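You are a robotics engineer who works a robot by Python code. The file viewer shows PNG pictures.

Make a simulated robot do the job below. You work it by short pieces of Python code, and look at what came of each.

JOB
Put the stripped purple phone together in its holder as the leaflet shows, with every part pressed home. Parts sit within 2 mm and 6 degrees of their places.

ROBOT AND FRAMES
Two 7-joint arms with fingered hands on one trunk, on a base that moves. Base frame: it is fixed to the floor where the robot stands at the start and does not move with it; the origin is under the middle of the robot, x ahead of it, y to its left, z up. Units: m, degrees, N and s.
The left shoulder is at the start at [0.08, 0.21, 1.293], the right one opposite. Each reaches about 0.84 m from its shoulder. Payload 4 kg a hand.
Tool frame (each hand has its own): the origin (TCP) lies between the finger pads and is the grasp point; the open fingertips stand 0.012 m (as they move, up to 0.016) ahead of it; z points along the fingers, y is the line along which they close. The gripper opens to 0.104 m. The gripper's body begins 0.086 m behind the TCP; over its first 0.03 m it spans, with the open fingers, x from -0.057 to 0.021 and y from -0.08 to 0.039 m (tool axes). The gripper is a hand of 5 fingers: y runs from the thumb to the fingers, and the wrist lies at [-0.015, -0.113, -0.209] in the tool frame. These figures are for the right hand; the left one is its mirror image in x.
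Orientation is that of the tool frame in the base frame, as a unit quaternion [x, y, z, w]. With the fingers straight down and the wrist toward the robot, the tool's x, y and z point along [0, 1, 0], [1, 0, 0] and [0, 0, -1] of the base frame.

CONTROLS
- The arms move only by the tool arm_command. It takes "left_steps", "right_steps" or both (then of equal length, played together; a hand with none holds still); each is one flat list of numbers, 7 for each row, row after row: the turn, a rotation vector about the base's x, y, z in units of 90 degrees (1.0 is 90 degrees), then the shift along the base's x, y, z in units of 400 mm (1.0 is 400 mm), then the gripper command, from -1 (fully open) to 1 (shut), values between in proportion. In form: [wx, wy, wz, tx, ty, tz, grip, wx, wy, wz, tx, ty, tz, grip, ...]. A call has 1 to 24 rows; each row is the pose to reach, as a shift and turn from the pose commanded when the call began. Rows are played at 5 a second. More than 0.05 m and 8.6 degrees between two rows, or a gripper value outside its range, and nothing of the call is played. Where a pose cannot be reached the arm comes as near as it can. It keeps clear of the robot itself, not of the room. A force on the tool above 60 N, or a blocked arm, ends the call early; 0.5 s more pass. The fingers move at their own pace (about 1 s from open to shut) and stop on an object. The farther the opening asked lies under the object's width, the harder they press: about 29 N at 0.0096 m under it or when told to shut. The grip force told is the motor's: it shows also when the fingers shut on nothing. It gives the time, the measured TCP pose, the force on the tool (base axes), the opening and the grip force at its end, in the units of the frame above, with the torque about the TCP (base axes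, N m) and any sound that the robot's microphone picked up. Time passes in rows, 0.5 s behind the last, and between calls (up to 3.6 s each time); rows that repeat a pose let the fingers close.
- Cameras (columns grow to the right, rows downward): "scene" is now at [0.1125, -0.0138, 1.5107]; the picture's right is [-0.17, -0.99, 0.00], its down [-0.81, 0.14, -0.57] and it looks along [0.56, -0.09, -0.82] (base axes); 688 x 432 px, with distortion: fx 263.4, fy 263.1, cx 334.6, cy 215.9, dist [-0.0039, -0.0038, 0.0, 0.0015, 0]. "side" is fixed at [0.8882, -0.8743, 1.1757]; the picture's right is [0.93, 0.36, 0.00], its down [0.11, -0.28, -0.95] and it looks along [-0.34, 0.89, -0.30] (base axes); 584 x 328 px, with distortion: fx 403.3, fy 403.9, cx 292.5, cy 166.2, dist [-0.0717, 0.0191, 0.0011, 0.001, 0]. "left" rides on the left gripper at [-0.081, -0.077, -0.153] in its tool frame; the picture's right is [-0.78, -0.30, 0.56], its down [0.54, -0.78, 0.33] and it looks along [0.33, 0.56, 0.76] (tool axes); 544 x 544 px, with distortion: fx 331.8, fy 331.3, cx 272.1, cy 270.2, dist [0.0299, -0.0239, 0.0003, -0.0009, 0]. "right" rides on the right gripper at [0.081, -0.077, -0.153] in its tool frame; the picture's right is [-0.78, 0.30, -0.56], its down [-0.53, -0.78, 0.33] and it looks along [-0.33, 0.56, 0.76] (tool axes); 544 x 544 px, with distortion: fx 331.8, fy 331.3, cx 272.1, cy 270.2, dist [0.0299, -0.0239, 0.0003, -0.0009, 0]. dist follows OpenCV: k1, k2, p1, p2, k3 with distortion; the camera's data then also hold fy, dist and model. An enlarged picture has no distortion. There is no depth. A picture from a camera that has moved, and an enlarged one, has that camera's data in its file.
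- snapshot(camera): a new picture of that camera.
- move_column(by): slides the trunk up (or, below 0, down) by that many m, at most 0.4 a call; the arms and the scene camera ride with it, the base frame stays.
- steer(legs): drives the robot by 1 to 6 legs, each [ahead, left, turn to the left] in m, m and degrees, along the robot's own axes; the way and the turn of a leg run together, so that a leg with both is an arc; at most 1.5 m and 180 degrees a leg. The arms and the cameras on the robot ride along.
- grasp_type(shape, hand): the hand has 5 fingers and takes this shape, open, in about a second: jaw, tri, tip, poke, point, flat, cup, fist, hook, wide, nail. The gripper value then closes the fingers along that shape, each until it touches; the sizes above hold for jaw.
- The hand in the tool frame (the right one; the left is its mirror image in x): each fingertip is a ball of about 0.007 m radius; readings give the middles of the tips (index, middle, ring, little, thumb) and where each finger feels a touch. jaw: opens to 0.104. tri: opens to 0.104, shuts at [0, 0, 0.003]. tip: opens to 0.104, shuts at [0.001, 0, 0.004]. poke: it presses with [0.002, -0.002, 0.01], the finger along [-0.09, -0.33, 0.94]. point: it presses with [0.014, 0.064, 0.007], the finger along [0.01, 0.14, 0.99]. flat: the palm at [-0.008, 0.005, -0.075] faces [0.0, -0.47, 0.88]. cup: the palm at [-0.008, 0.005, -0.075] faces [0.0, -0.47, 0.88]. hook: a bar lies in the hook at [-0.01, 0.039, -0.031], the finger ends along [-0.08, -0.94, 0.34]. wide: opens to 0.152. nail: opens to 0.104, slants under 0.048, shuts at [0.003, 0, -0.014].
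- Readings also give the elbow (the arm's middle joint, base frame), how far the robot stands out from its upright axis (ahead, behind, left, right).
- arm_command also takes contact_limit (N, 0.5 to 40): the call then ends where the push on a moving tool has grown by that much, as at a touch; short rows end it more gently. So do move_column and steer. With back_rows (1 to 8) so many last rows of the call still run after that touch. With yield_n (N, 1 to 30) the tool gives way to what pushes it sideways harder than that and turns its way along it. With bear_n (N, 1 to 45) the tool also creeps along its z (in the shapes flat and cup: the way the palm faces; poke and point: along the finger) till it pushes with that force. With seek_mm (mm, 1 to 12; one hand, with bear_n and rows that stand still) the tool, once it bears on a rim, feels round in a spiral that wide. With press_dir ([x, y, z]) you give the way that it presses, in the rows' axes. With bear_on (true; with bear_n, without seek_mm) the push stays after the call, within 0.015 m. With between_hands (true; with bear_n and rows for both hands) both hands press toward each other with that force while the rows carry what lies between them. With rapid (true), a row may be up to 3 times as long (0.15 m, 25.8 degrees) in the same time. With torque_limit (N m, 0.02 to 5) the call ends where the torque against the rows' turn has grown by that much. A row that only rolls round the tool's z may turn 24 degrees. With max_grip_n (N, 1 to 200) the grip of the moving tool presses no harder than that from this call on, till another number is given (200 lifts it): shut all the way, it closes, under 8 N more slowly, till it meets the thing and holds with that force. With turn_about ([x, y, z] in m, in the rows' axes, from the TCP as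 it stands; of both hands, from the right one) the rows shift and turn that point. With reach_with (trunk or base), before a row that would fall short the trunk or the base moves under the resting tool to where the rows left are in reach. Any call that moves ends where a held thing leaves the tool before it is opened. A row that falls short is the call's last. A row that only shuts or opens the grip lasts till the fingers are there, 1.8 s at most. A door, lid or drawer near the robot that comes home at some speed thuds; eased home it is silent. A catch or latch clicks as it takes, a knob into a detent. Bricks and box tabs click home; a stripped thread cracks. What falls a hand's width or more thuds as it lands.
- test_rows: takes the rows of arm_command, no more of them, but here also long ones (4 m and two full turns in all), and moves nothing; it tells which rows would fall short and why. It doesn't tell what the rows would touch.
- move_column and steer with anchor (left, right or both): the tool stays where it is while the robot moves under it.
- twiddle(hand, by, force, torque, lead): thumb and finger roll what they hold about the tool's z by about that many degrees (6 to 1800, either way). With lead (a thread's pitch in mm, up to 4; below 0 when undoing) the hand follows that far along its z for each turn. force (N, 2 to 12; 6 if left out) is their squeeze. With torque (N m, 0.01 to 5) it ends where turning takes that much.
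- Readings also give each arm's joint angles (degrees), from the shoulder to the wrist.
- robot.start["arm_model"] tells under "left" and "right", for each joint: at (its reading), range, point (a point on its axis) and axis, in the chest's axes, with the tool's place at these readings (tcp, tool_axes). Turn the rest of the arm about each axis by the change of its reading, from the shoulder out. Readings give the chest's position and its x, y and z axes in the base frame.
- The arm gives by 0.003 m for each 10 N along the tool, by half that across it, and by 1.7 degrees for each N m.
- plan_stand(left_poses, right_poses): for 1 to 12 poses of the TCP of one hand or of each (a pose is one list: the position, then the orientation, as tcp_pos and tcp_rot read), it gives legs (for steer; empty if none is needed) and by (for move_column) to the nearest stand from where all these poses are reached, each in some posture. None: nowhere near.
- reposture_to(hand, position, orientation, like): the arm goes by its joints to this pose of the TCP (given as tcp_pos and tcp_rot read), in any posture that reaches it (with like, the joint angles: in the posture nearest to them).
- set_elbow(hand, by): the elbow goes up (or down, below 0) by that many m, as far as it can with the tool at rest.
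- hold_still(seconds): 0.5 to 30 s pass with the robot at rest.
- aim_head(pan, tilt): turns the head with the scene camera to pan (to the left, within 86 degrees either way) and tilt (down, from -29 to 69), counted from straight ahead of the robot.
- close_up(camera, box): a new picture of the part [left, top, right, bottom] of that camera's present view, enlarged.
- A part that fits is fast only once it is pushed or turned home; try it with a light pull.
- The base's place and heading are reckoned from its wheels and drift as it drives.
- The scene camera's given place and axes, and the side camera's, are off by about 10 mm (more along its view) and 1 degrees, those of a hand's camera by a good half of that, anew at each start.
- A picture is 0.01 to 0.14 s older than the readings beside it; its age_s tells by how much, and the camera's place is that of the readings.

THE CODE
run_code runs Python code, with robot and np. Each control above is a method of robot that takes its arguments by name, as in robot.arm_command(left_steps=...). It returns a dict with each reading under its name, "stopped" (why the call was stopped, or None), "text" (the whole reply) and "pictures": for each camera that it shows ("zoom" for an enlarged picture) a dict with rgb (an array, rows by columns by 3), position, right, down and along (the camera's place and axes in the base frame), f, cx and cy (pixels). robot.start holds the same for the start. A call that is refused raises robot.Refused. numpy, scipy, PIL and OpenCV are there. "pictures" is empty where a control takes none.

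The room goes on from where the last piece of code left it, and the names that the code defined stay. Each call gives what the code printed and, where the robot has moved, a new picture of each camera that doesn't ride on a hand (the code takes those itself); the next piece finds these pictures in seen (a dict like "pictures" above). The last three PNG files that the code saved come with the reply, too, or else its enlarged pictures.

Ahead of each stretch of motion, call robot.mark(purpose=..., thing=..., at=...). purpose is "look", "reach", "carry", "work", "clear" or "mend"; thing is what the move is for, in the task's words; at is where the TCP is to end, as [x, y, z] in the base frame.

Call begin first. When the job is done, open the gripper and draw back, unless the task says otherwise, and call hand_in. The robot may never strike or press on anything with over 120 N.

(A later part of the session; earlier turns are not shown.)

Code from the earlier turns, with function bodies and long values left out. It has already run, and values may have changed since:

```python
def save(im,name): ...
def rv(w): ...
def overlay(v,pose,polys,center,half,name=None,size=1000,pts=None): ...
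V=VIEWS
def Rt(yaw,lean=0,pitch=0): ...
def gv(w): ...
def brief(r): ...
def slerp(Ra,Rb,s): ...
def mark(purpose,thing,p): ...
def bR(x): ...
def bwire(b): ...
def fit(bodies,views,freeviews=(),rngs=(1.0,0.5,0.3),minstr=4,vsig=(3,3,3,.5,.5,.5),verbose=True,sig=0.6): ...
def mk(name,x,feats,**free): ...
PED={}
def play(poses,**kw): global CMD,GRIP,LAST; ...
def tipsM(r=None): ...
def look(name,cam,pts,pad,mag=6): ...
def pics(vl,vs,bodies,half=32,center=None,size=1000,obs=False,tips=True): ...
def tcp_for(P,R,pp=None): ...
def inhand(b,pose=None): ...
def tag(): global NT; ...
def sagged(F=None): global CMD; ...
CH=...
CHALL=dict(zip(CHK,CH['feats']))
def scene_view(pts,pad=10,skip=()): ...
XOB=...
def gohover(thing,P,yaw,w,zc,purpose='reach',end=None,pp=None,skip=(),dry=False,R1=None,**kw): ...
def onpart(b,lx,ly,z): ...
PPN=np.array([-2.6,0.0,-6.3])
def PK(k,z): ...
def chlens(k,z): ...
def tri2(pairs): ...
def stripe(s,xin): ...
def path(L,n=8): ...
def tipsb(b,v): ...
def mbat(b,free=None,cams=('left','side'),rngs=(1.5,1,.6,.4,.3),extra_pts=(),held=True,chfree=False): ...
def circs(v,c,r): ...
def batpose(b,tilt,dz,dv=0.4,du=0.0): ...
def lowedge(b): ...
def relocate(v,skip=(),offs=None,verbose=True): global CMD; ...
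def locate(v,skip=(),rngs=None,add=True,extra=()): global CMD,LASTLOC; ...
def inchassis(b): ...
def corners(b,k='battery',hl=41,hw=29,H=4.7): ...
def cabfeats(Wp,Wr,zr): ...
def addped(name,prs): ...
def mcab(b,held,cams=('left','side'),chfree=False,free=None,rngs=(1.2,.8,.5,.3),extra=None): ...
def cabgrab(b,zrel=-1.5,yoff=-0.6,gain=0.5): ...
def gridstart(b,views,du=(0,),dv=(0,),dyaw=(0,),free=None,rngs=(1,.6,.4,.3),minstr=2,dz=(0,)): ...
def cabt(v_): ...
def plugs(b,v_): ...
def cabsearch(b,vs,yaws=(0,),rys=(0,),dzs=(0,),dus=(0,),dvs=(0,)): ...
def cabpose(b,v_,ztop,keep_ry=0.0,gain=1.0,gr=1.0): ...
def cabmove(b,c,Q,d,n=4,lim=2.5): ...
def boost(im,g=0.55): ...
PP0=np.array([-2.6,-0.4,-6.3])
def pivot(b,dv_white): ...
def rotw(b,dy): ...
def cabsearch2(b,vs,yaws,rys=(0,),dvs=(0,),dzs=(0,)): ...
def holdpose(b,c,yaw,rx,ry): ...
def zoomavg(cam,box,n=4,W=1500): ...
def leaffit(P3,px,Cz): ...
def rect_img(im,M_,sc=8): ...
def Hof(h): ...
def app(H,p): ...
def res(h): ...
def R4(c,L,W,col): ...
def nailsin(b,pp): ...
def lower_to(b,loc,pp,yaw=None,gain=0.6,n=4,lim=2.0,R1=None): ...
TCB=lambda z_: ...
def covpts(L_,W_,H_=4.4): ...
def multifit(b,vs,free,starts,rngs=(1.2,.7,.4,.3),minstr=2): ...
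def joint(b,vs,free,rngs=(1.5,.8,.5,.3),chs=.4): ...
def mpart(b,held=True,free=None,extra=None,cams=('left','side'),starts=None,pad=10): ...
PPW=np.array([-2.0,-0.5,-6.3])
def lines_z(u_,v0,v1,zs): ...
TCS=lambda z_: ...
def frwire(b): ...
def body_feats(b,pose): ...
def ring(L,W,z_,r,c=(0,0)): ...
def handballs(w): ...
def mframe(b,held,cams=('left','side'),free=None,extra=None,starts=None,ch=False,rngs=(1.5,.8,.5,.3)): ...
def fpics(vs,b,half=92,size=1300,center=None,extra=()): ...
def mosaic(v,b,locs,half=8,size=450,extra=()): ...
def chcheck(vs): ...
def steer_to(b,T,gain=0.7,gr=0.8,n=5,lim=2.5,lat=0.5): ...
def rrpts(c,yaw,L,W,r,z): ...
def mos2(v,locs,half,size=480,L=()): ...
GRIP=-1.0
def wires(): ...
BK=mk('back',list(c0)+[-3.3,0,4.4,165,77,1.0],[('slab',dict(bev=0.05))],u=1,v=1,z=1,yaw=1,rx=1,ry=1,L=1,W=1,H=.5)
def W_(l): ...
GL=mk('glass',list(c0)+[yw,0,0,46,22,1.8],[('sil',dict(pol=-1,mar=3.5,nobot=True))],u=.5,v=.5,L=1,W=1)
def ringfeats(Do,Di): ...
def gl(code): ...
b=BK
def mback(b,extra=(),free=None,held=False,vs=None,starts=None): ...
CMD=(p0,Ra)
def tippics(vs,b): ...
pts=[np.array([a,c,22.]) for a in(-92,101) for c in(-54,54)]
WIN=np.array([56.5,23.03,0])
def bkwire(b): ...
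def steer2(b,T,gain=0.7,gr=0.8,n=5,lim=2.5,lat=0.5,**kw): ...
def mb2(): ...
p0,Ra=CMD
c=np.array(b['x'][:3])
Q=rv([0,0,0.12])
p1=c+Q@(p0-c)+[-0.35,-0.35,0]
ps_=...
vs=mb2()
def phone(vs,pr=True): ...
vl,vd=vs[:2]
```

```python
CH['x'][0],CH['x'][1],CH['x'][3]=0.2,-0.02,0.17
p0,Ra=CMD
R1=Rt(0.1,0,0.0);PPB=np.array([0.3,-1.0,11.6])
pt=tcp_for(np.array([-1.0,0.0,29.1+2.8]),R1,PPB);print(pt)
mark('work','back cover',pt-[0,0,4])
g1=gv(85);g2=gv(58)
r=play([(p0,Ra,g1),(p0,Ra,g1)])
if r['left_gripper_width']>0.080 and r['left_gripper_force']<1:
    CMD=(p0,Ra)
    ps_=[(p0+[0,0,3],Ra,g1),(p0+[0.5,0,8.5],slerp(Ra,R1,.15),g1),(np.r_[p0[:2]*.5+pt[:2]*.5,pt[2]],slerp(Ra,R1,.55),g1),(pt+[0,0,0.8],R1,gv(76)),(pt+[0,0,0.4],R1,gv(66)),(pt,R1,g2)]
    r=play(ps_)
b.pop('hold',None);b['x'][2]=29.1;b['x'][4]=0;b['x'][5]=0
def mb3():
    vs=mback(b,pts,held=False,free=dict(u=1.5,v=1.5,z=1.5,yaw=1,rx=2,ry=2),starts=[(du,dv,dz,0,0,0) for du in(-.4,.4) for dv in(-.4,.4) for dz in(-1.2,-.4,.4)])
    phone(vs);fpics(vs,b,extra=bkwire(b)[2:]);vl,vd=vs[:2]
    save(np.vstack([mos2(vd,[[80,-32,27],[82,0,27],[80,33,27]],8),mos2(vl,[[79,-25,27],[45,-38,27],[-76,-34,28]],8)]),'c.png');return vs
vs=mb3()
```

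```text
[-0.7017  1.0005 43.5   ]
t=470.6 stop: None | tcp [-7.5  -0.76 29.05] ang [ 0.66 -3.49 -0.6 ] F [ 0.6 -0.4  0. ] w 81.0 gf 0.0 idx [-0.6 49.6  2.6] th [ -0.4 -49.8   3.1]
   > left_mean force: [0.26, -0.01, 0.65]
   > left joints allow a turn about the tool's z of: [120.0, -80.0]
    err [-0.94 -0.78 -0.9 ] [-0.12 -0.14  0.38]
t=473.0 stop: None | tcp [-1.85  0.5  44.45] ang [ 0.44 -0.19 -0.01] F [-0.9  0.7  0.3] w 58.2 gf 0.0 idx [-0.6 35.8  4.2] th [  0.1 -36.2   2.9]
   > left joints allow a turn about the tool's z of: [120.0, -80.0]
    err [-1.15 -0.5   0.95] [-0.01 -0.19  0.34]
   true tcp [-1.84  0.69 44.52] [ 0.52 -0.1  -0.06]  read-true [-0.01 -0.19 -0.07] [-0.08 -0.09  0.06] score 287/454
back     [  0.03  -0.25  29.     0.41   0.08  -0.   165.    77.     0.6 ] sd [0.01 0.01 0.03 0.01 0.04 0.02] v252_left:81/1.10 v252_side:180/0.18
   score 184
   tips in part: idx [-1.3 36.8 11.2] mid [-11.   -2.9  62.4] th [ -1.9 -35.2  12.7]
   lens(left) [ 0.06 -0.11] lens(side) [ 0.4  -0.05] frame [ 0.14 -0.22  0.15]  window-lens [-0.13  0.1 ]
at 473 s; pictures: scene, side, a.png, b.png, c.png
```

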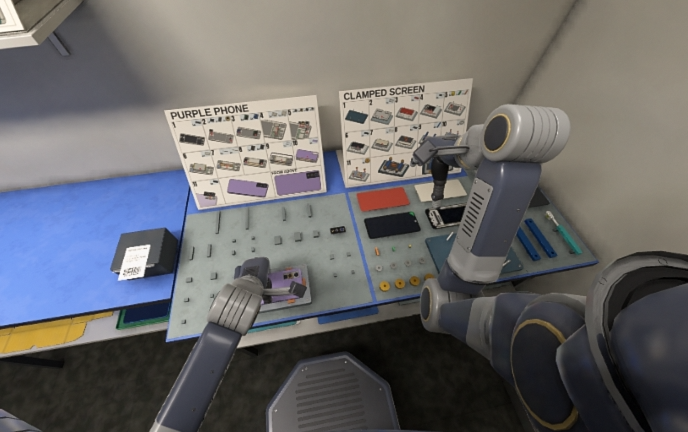

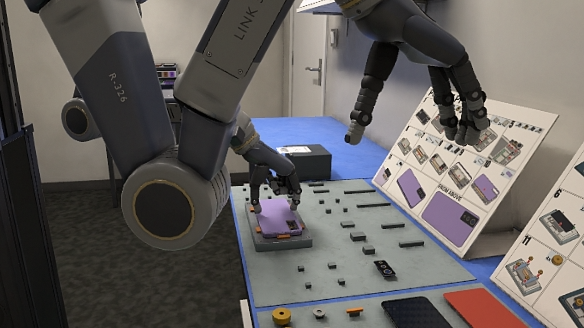

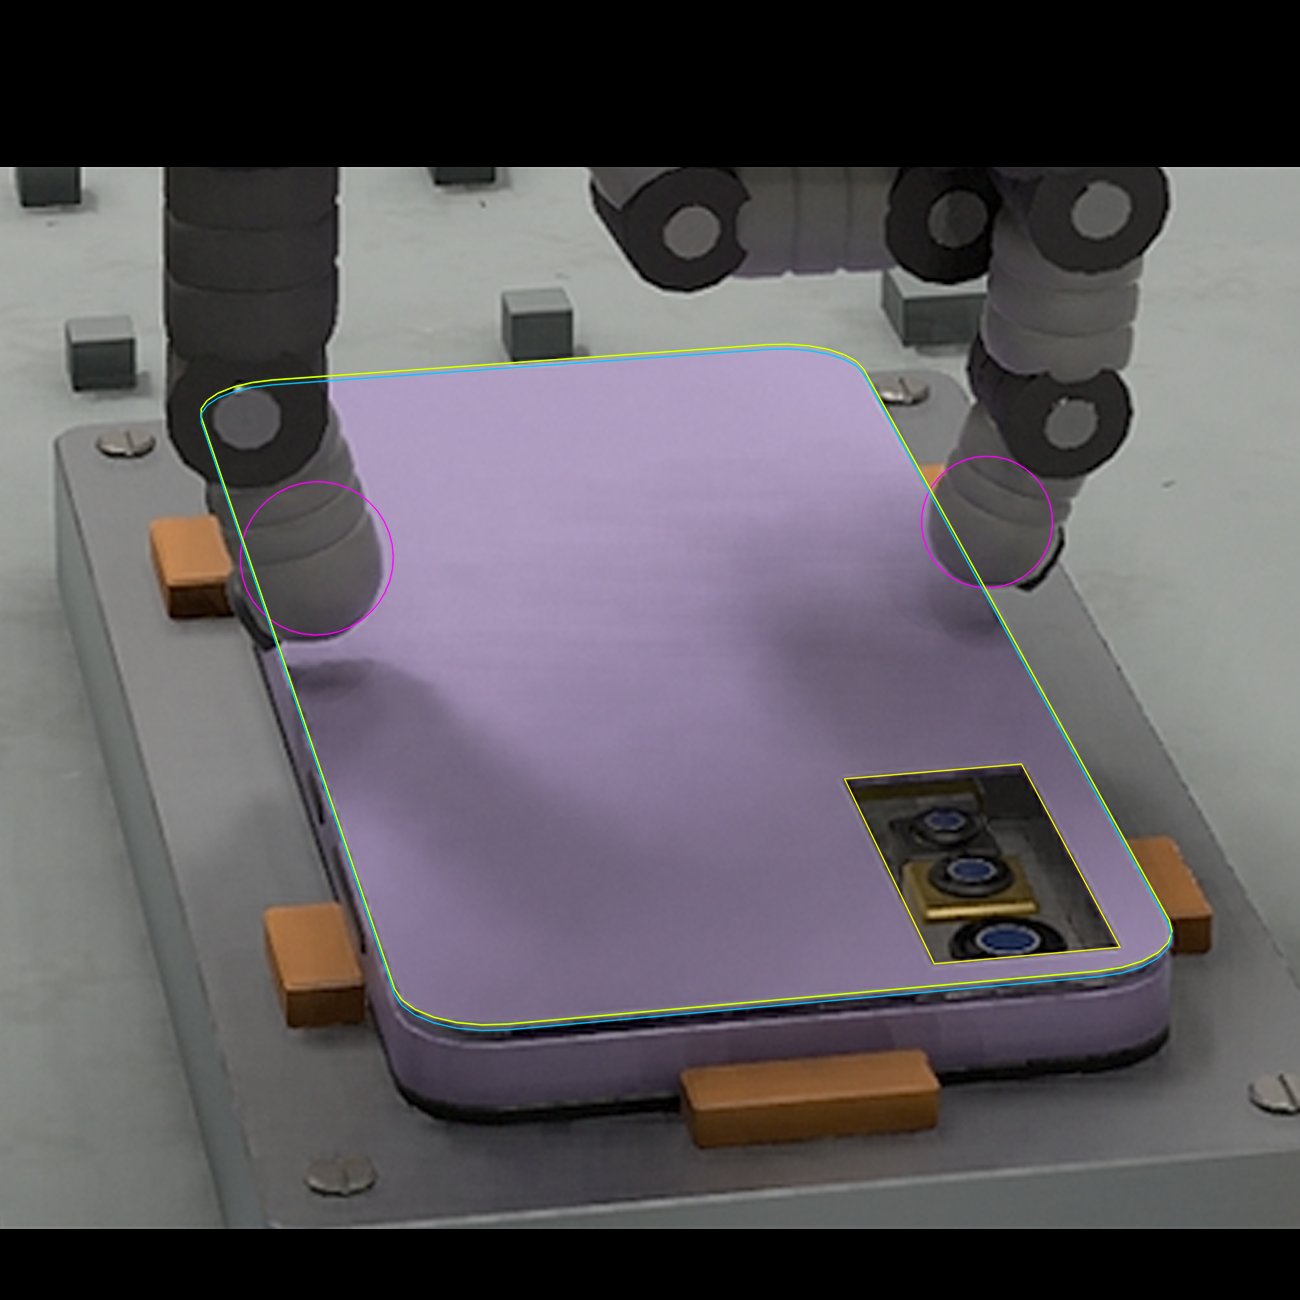

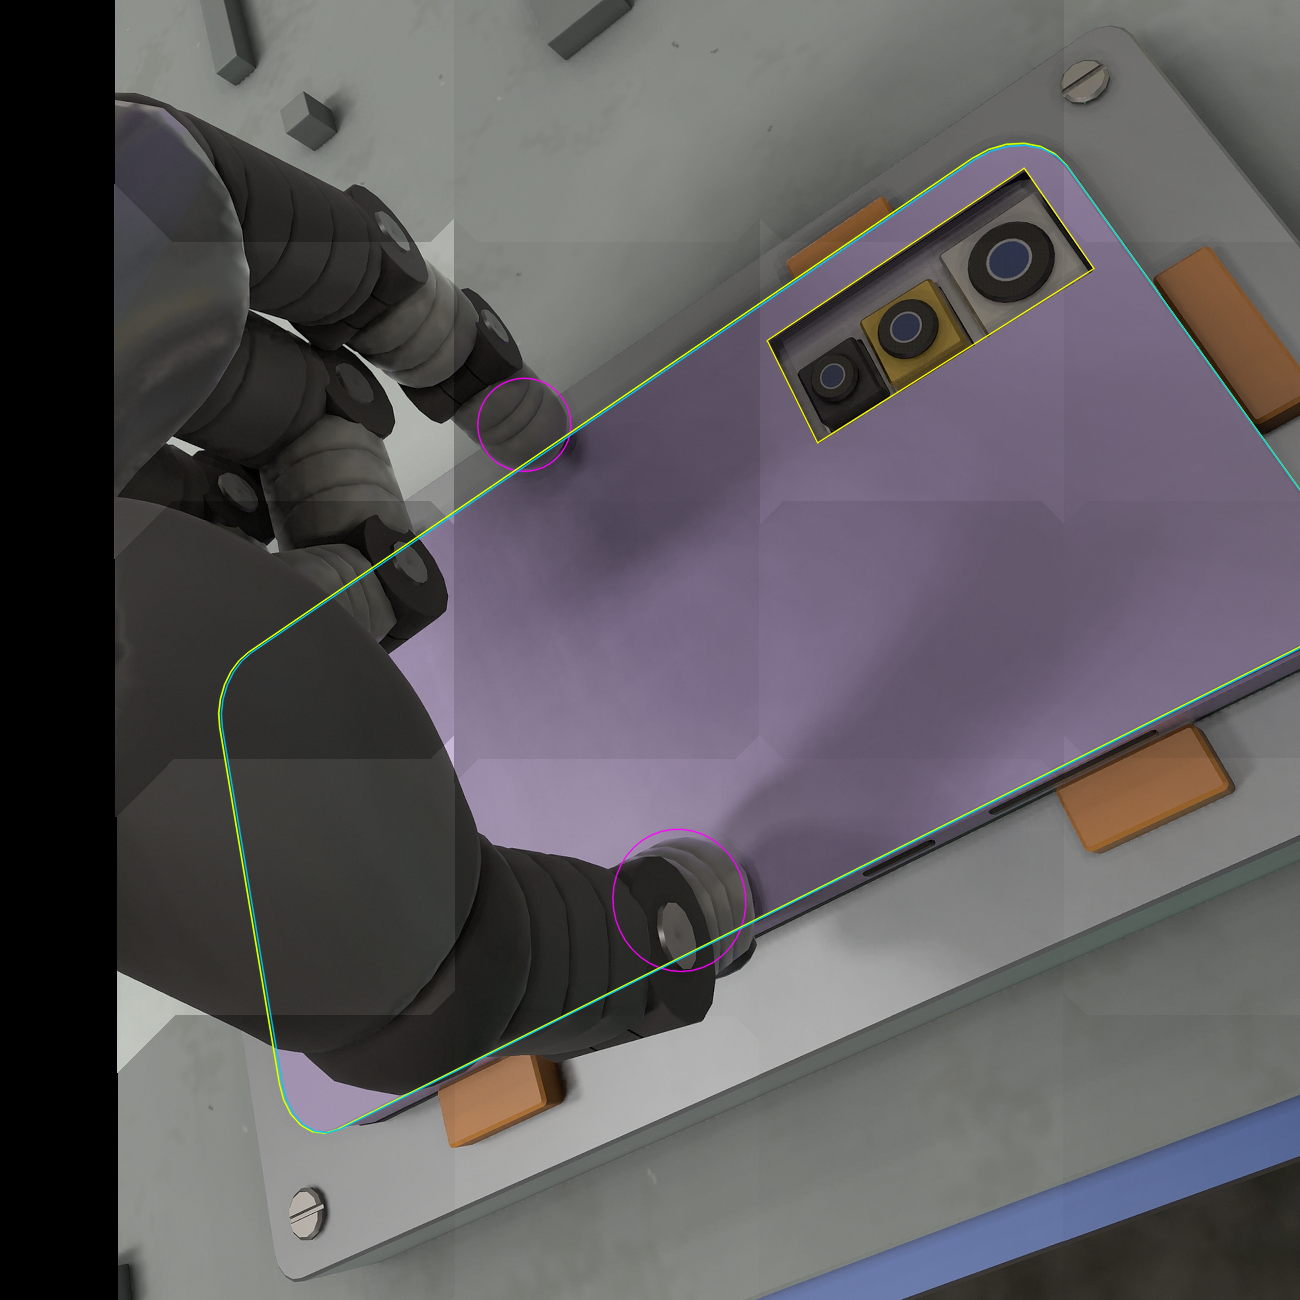

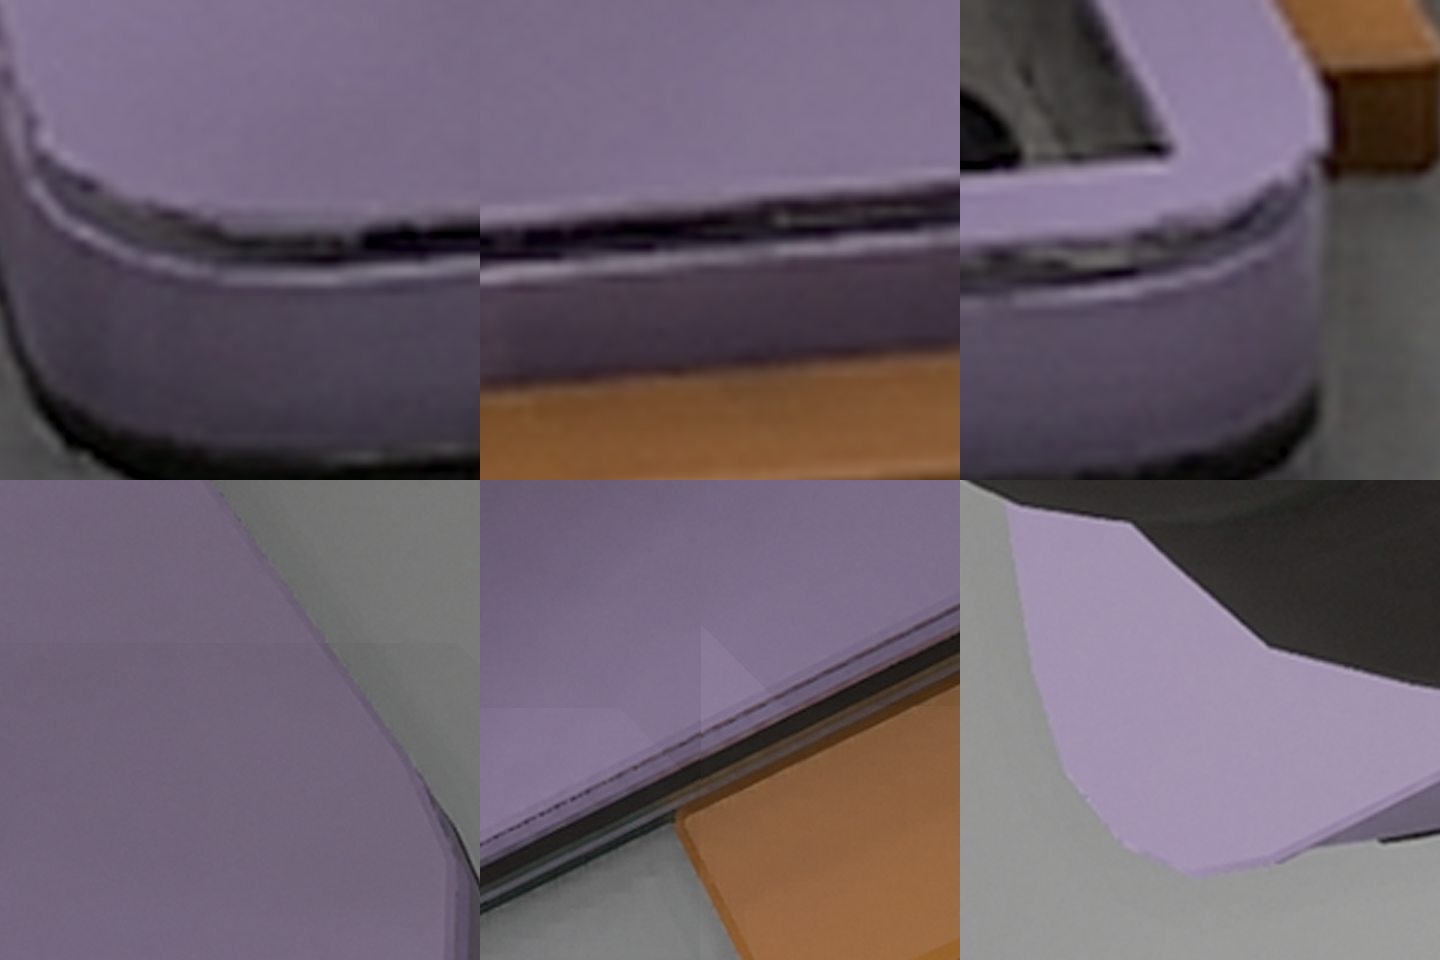

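```python
p0,Ra=CMD
p1=p0+[0.6,-0.5,0]
ps_=[(p1-[0,0,2.0+1.6*i],Ra,GRIP) for i in range(0,11)]
r=play(ps_,contact_limit=17)
b['x'][2]=28.4
vs=mb3()
```

```text
t=475.6 stop: stopped in row 10 (left hand): the force on the tool changed by as much as was asked; the commanded pose now lies on the row's line, as far along as the tool got | tcp [ 0.49  0.03 39.15] ang [ 0.44 -0.3  -0.21] F [ 0.4 -1.4  4.2] w 60.4 gf 0.1 idx [-0.6 35.8  4.2] th [  0.3 -36.1   3.9]
   > left_touch: [[-0.0002, 0.0361, 0.0094], -, -, -, [0.0007, -0.0365, 0.0099]]
   > left joints allow a turn about the tool's z of: [120.0, -80.0]
   > heard: snap
   > stopped in row 10 (left hand): the force on the tool changed by as much as was asked; the commanded pose now lies on the row's line, as far along as the tool got
    err [ 1.72 -0.16 12.63] [-0.14 -0.2  -0.08]
   true tcp [-0.16  0.67 38.61] [ 0.55 -0.17 -0.16]  read-true [ 0.64 -0.64  0.54] [-0.11 -0.13 -0.05] score 274/463
back     [  0.15  -0.3   27.96   0.23   0.53  -0.05 165.    77.     0.6 ] sd [0.01 0.02 0.03 0.02 0.04 0.03] v253_left:130/0.39 v253_side:162/0.37
   score 180
   tips in part: idx [ 0.1 36.8  6. ] mid [-9.5 -2.4 57.6] th [ -0.4 -35.1   7.2]
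   lens(left) [ 0.08 -0.02] lens(side) [0.46 0.05] frame [ 0.17 -0.05  0.13]  window-lens [ 0.05 -0.23]
at 476 s; pictures: scene, side, a.png, b.png, c.png
```

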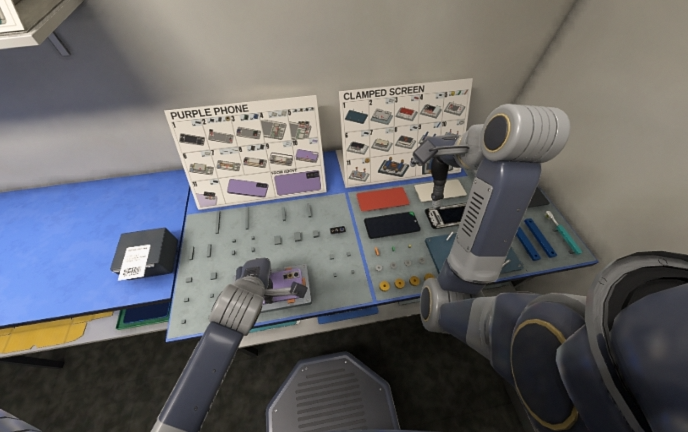

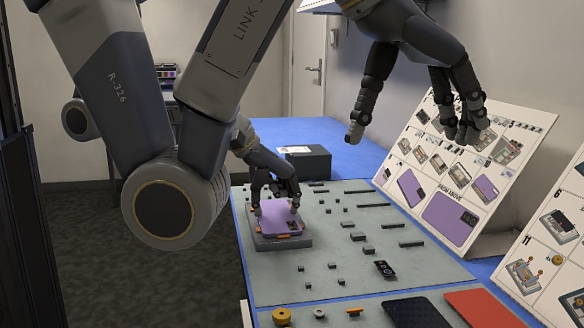

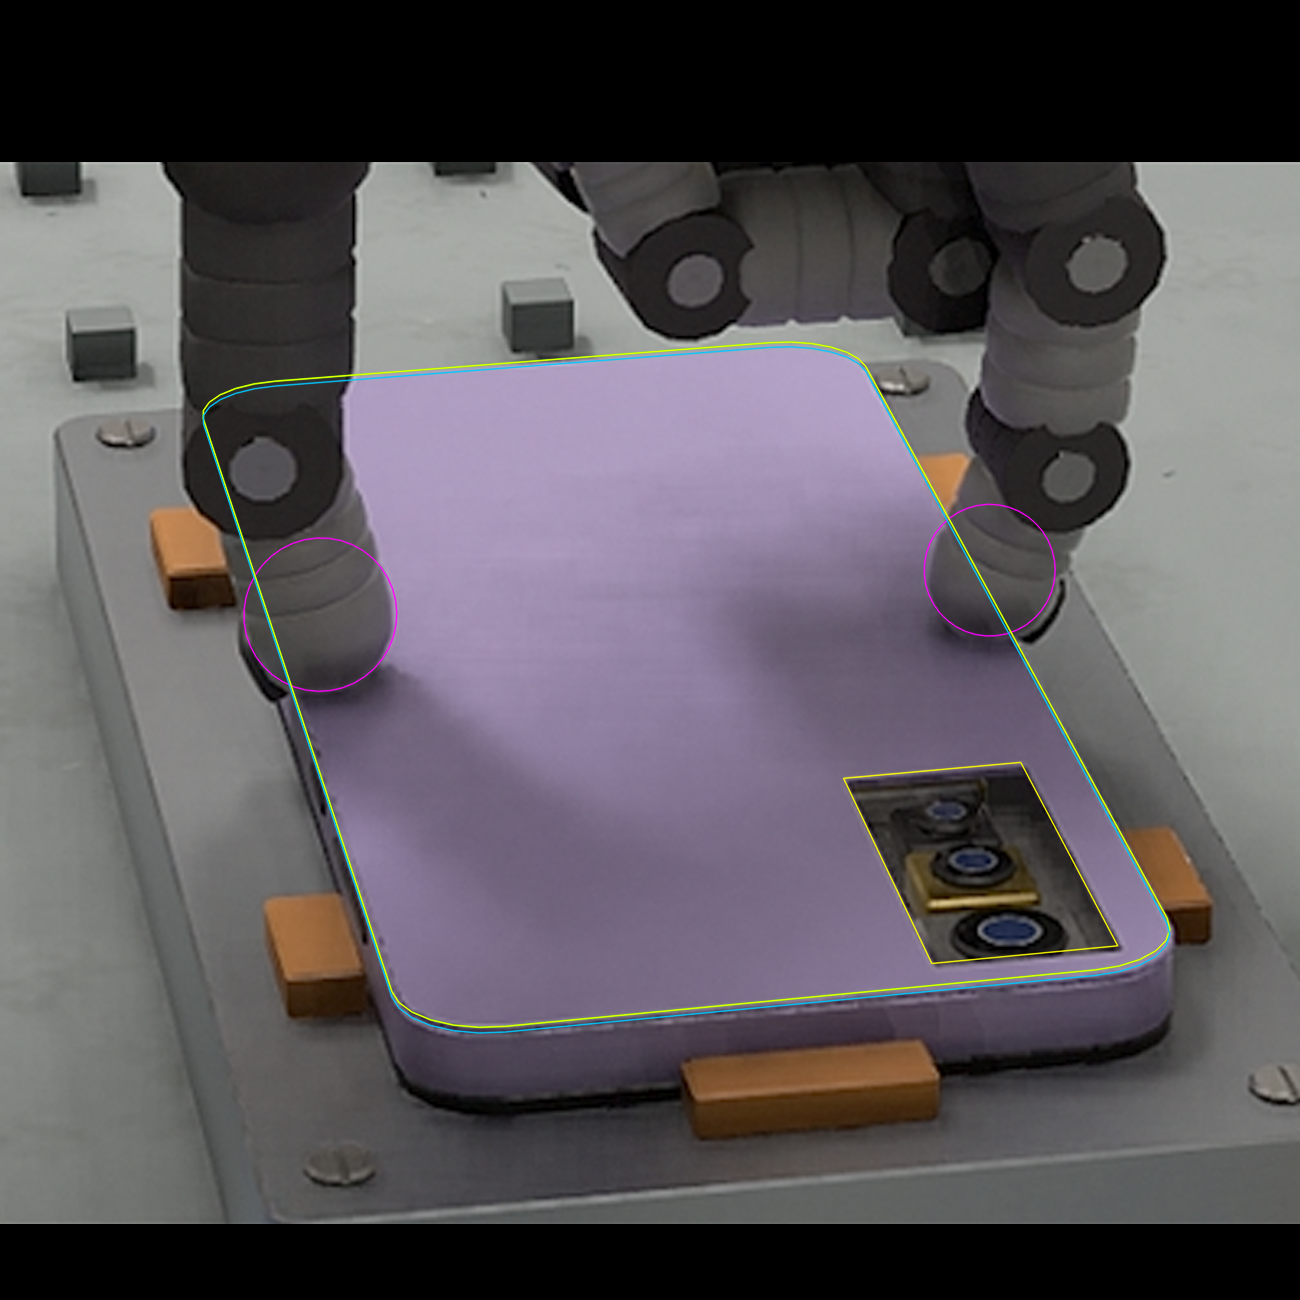

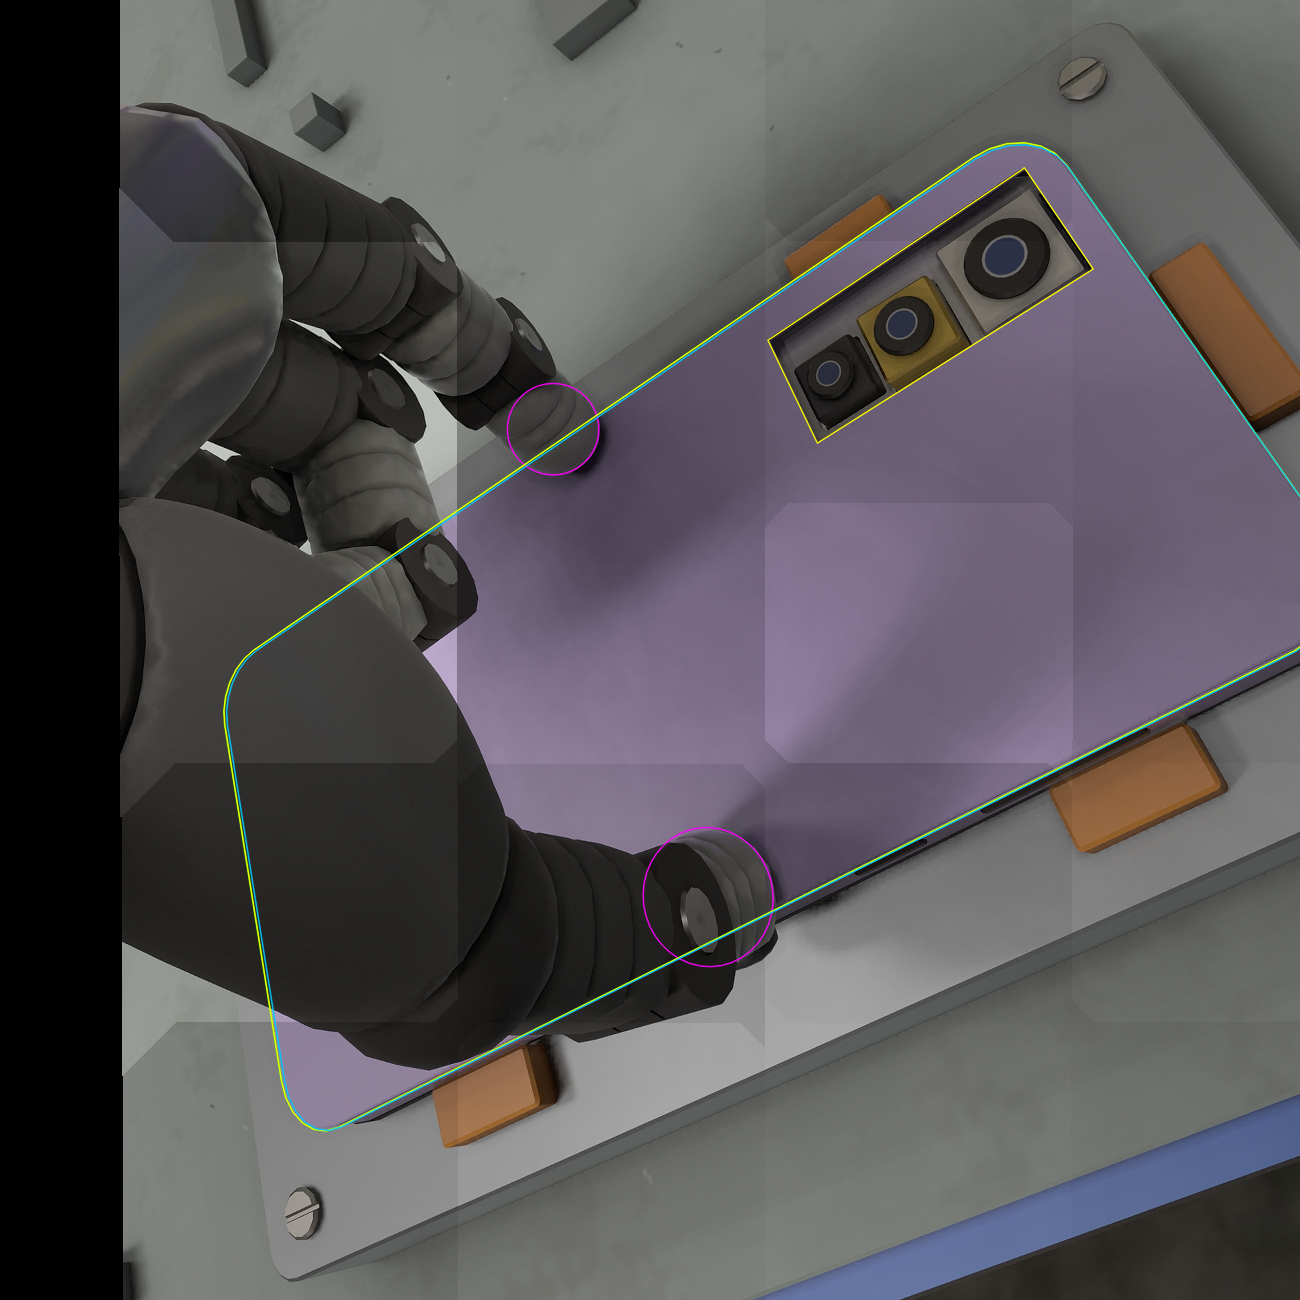

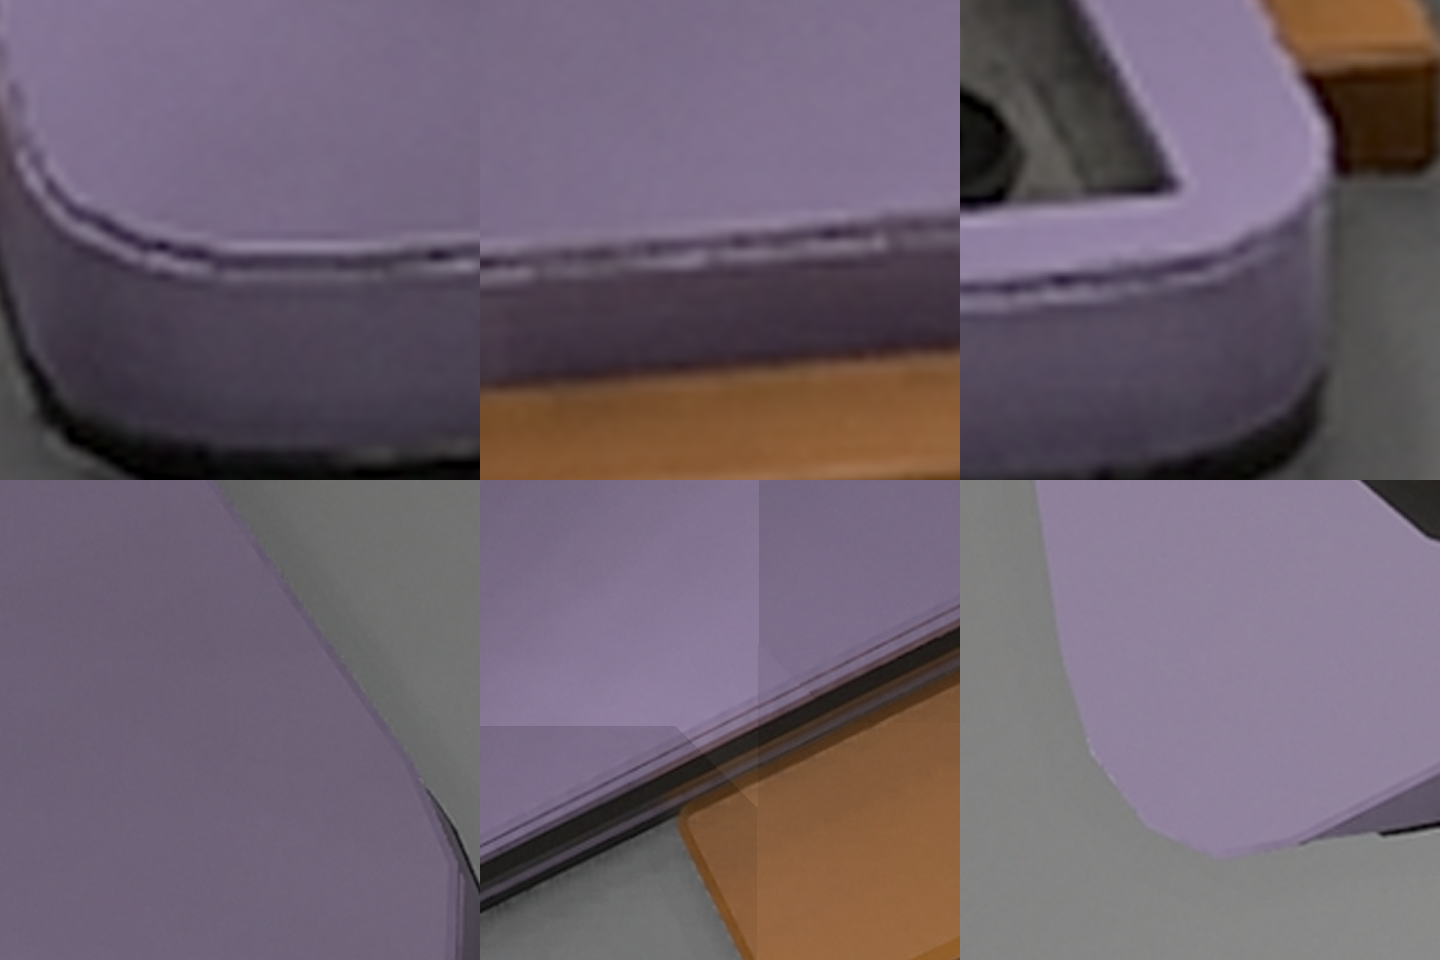

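```python
print(PP0,PPW,PPN)
sagged();p0,Ra=CMD
pz=p0+[3,2,12]
mark('clear','back cover',pz)
r=play([(p0+[0,0,3],Ra,GRIP),(p0+[1,0.7,8.5],Ra,GRIP),(pz,Ra,GRIP)])
r=robot.grasp_type(shape='nail',hand='left');LAST=r;brief(r);HSHAPE='nail';GRIP=-1.0
CMD=(pz,Ra)
BK['x'][:6]=[0.15,-0.05,27.85,0.17,0,0];XOB['backP']=(0.15,-0.05,0.17,165,77,0,27.9)
b=GL;x=np.array(b['x']);Pg=x[:3]+[0,0,-1.5]
XOB['restBK']=(138,242,0,8,50,0,7.7)
ps_=gohover('camera glass',Pg+[0,0,8.5],0.1,22,48,end=Pg,pp=PPW,dry=True,gs=(.1,.6),dn=0.55,up=0.2);print(np.round([p[0] for p in ps_],1))
```

```text
[-2.6 -0.4 -6.3] [-2.  -0.5 -6.3] [-2.6  0.  -6.3]
t=476.7 stop: None | tcp [ 3.56  1.93 48.85] ang [ 0.28 -0.3  -0.21] F [ 0.2 -0.8 -0.4] w 57.2 gf 0.1 idx [ 0.  35.7  4. ] th [ -0.4 -36.4   2.8]
   > left joints allow a turn about the tool's z of: [120.0, -70.0]
    err [ 0.78 -0.95 -0.5 ] [-0.05 -0.13 -0.27]
t=477.6 stop: None | tcp [ 3.23  1.79 48.65] ang [ 0.44 -0.3  -0.21] F [ 0.8 -0.9  0.2] w 92.2 gf 0.1 idx [ 0.  55.7  3.1] th [  0.2 -58.3   2.1]
  clear: backP 8.4(thumb@2.3), glass 8.6(idx@11.0), frameP 9.3(thumb@2.3), covBP 9.5(thumb@2.3), cabBP 10.7(thumb@2.3)  n=12
every row is in reach
left fingertips at the last pose, as now bent (base frame): [[0.871, -0.218, 0.809], [0.814, -0.246, 0.858], [0.803, -0.235, 0.866], [0.795, -0.225, 0.873], [0.773, -0.284, 0.81]]
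[[  2.8   2.9  48.9]
 [  3.7   3.5  48.2]
 [ 12.4  10.   48. ]
 [ 30.5  23.2  48. ]
 [ 57.2  42.8  48. ]
 [ 85.5  63.6  48. ]
 [113.9  84.4  48. ]
 [142.2 105.1  46.1]
 [170.1 125.5  39.4]
 [190.6 140.6  29.8]
 [201.7 148.8  20. ]
 [204.  150.4  12.7]
 [204.  150.4  10.1]]
at 478 s; pictures: scene, side
```

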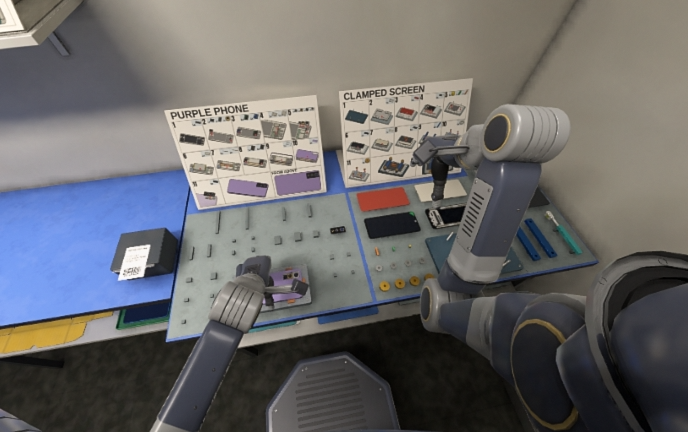

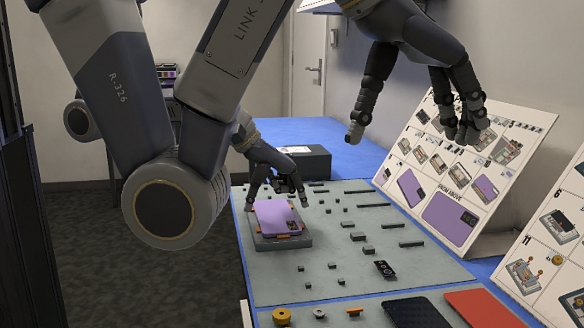

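```python
P8=[[u,v_,z] for u in(40,240) for v_ in(130,300) for z in(0,12)]
vsd=look(tag()+'_side','side',P8,8);vsc=scene_view(P8,8)
best=None
for u0 in(136,138,140):
    p_=mk('restBK',[u0,242.1,7.7,0,0,0,7.9,49.9,7],[('top',{})],u=1,v=1,z=1,L=.3,W=1);s=fit([p_],[vsd,vsc],rngs=(1.2,.8,.5,.3),minstr=2);sc=np.sum(np.exp(-(s.fun/0.7)**2))
    if best is None or sc>best[0]: best=(sc,p_)
p_=best[1];p_['free']={};PED['restBK']=p_
overlay(vsd,vsd['pose'],bwire(p_)+bwire(GL),[160,200,7],70,'c.png',1200)
r=gohover('camera glass',Pg+[0,0,8.5],0.1,22,48,end=Pg,pp=PPW,gs=(.1,.6),dn=0.55,up=0.2)
EXG=[[125,135,10],[70,135,10],[132,270,7],[45,270,7],[232,165,9],[232,135,9]]
def mglass(held=False,ex=EXG):
    t=tipsM();tg=tag();P4=[onpart(b,a,c,b['x'][2]) for a in(-26,26) for c in(-14,14)]
    vl=look(tg+'_left','left',[t[0],t[4]]+P4+ex,8);vd=look(tg+'_side','side',P4+[t[0]+[0,0,15],t[4]+[0,0,15]],10)
    locate(vl,skip=[b['name']] if held else []);vd['occ']=vl['occ']
    if held:
        multifit(b,[vl,vd],dict(u=1,v=1,z=1,yaw=1.5,rx=2,ry=3),[(0,dv,dz) for dv in(-.7,0,.7) for dz in(-.5,.5)]);inhand(b)
    nailsin(b,PPW);pics(vl,vd,[b],half=30,size=1200);return [vl,vd]
vs=mglass()
```

```text
view v255_scene [-0.34 -0.72 -0.07 -0.07  0.08 -0.1 ] sd [0.62 0.58 0.45 0.05 0.04 0.02] inl 476/503 med 0.12
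restBK   [136.88 241.27   7.79   0.     0.     0.     8.02  50.33   7.  ] sd [0.05 0.2  0.04 0.08 0.37] v254_side:57/0.10 v255_scene:52/0.06
restBK   [136.89 241.22   7.79   0.     0.     0.     8.04  50.46   7.  ] sd [0.05 0.18 0.04 0.09 0.34] v254_side:55/0.09 v255_scene:53/0.05
restBK   [139.94 242.1    5.72   0.     0.     0.     6.58  49.9    7.  ] sd [0.07 1.   0.06 0.1  1.  ] v254_side:50/0.13 v255_scene:38/0.16
  clear: backP 8.4(thumb@2.3), glass 8.6(idx@11.0), frameP 9.3(thumb@2.3), covBP 9.5(thumb@2.3), cabBP 10.7(thumb@2.3)  n=12
t=487.0 stop: None | tcp [201.84 147.88  10.18] ang [ 0.03  0.17 -0.07] F [-0.1  0.4 -0.2] w 21.3 gf 0.0 idx [ -3.2  18.2 -13. ] th [ -1.7 -18.9 -13.7]
   > left joints allow a turn about the tool's z of: [110.0, -50.0]
    err [-2.19 -2.56  0.12] [-0.07  0.17 -0.07]
   true tcp [202.16 149.75  10.56] [ 0.03  0.08 -0.02]  read-true [-0.32 -1.87 -0.38] [-0.    0.08 -0.04] score 249/268
   nails in part [-1.86 -0.69  7.5 ]
at 487 s; pictures: scene, side, c.png, a.png, b.png
```

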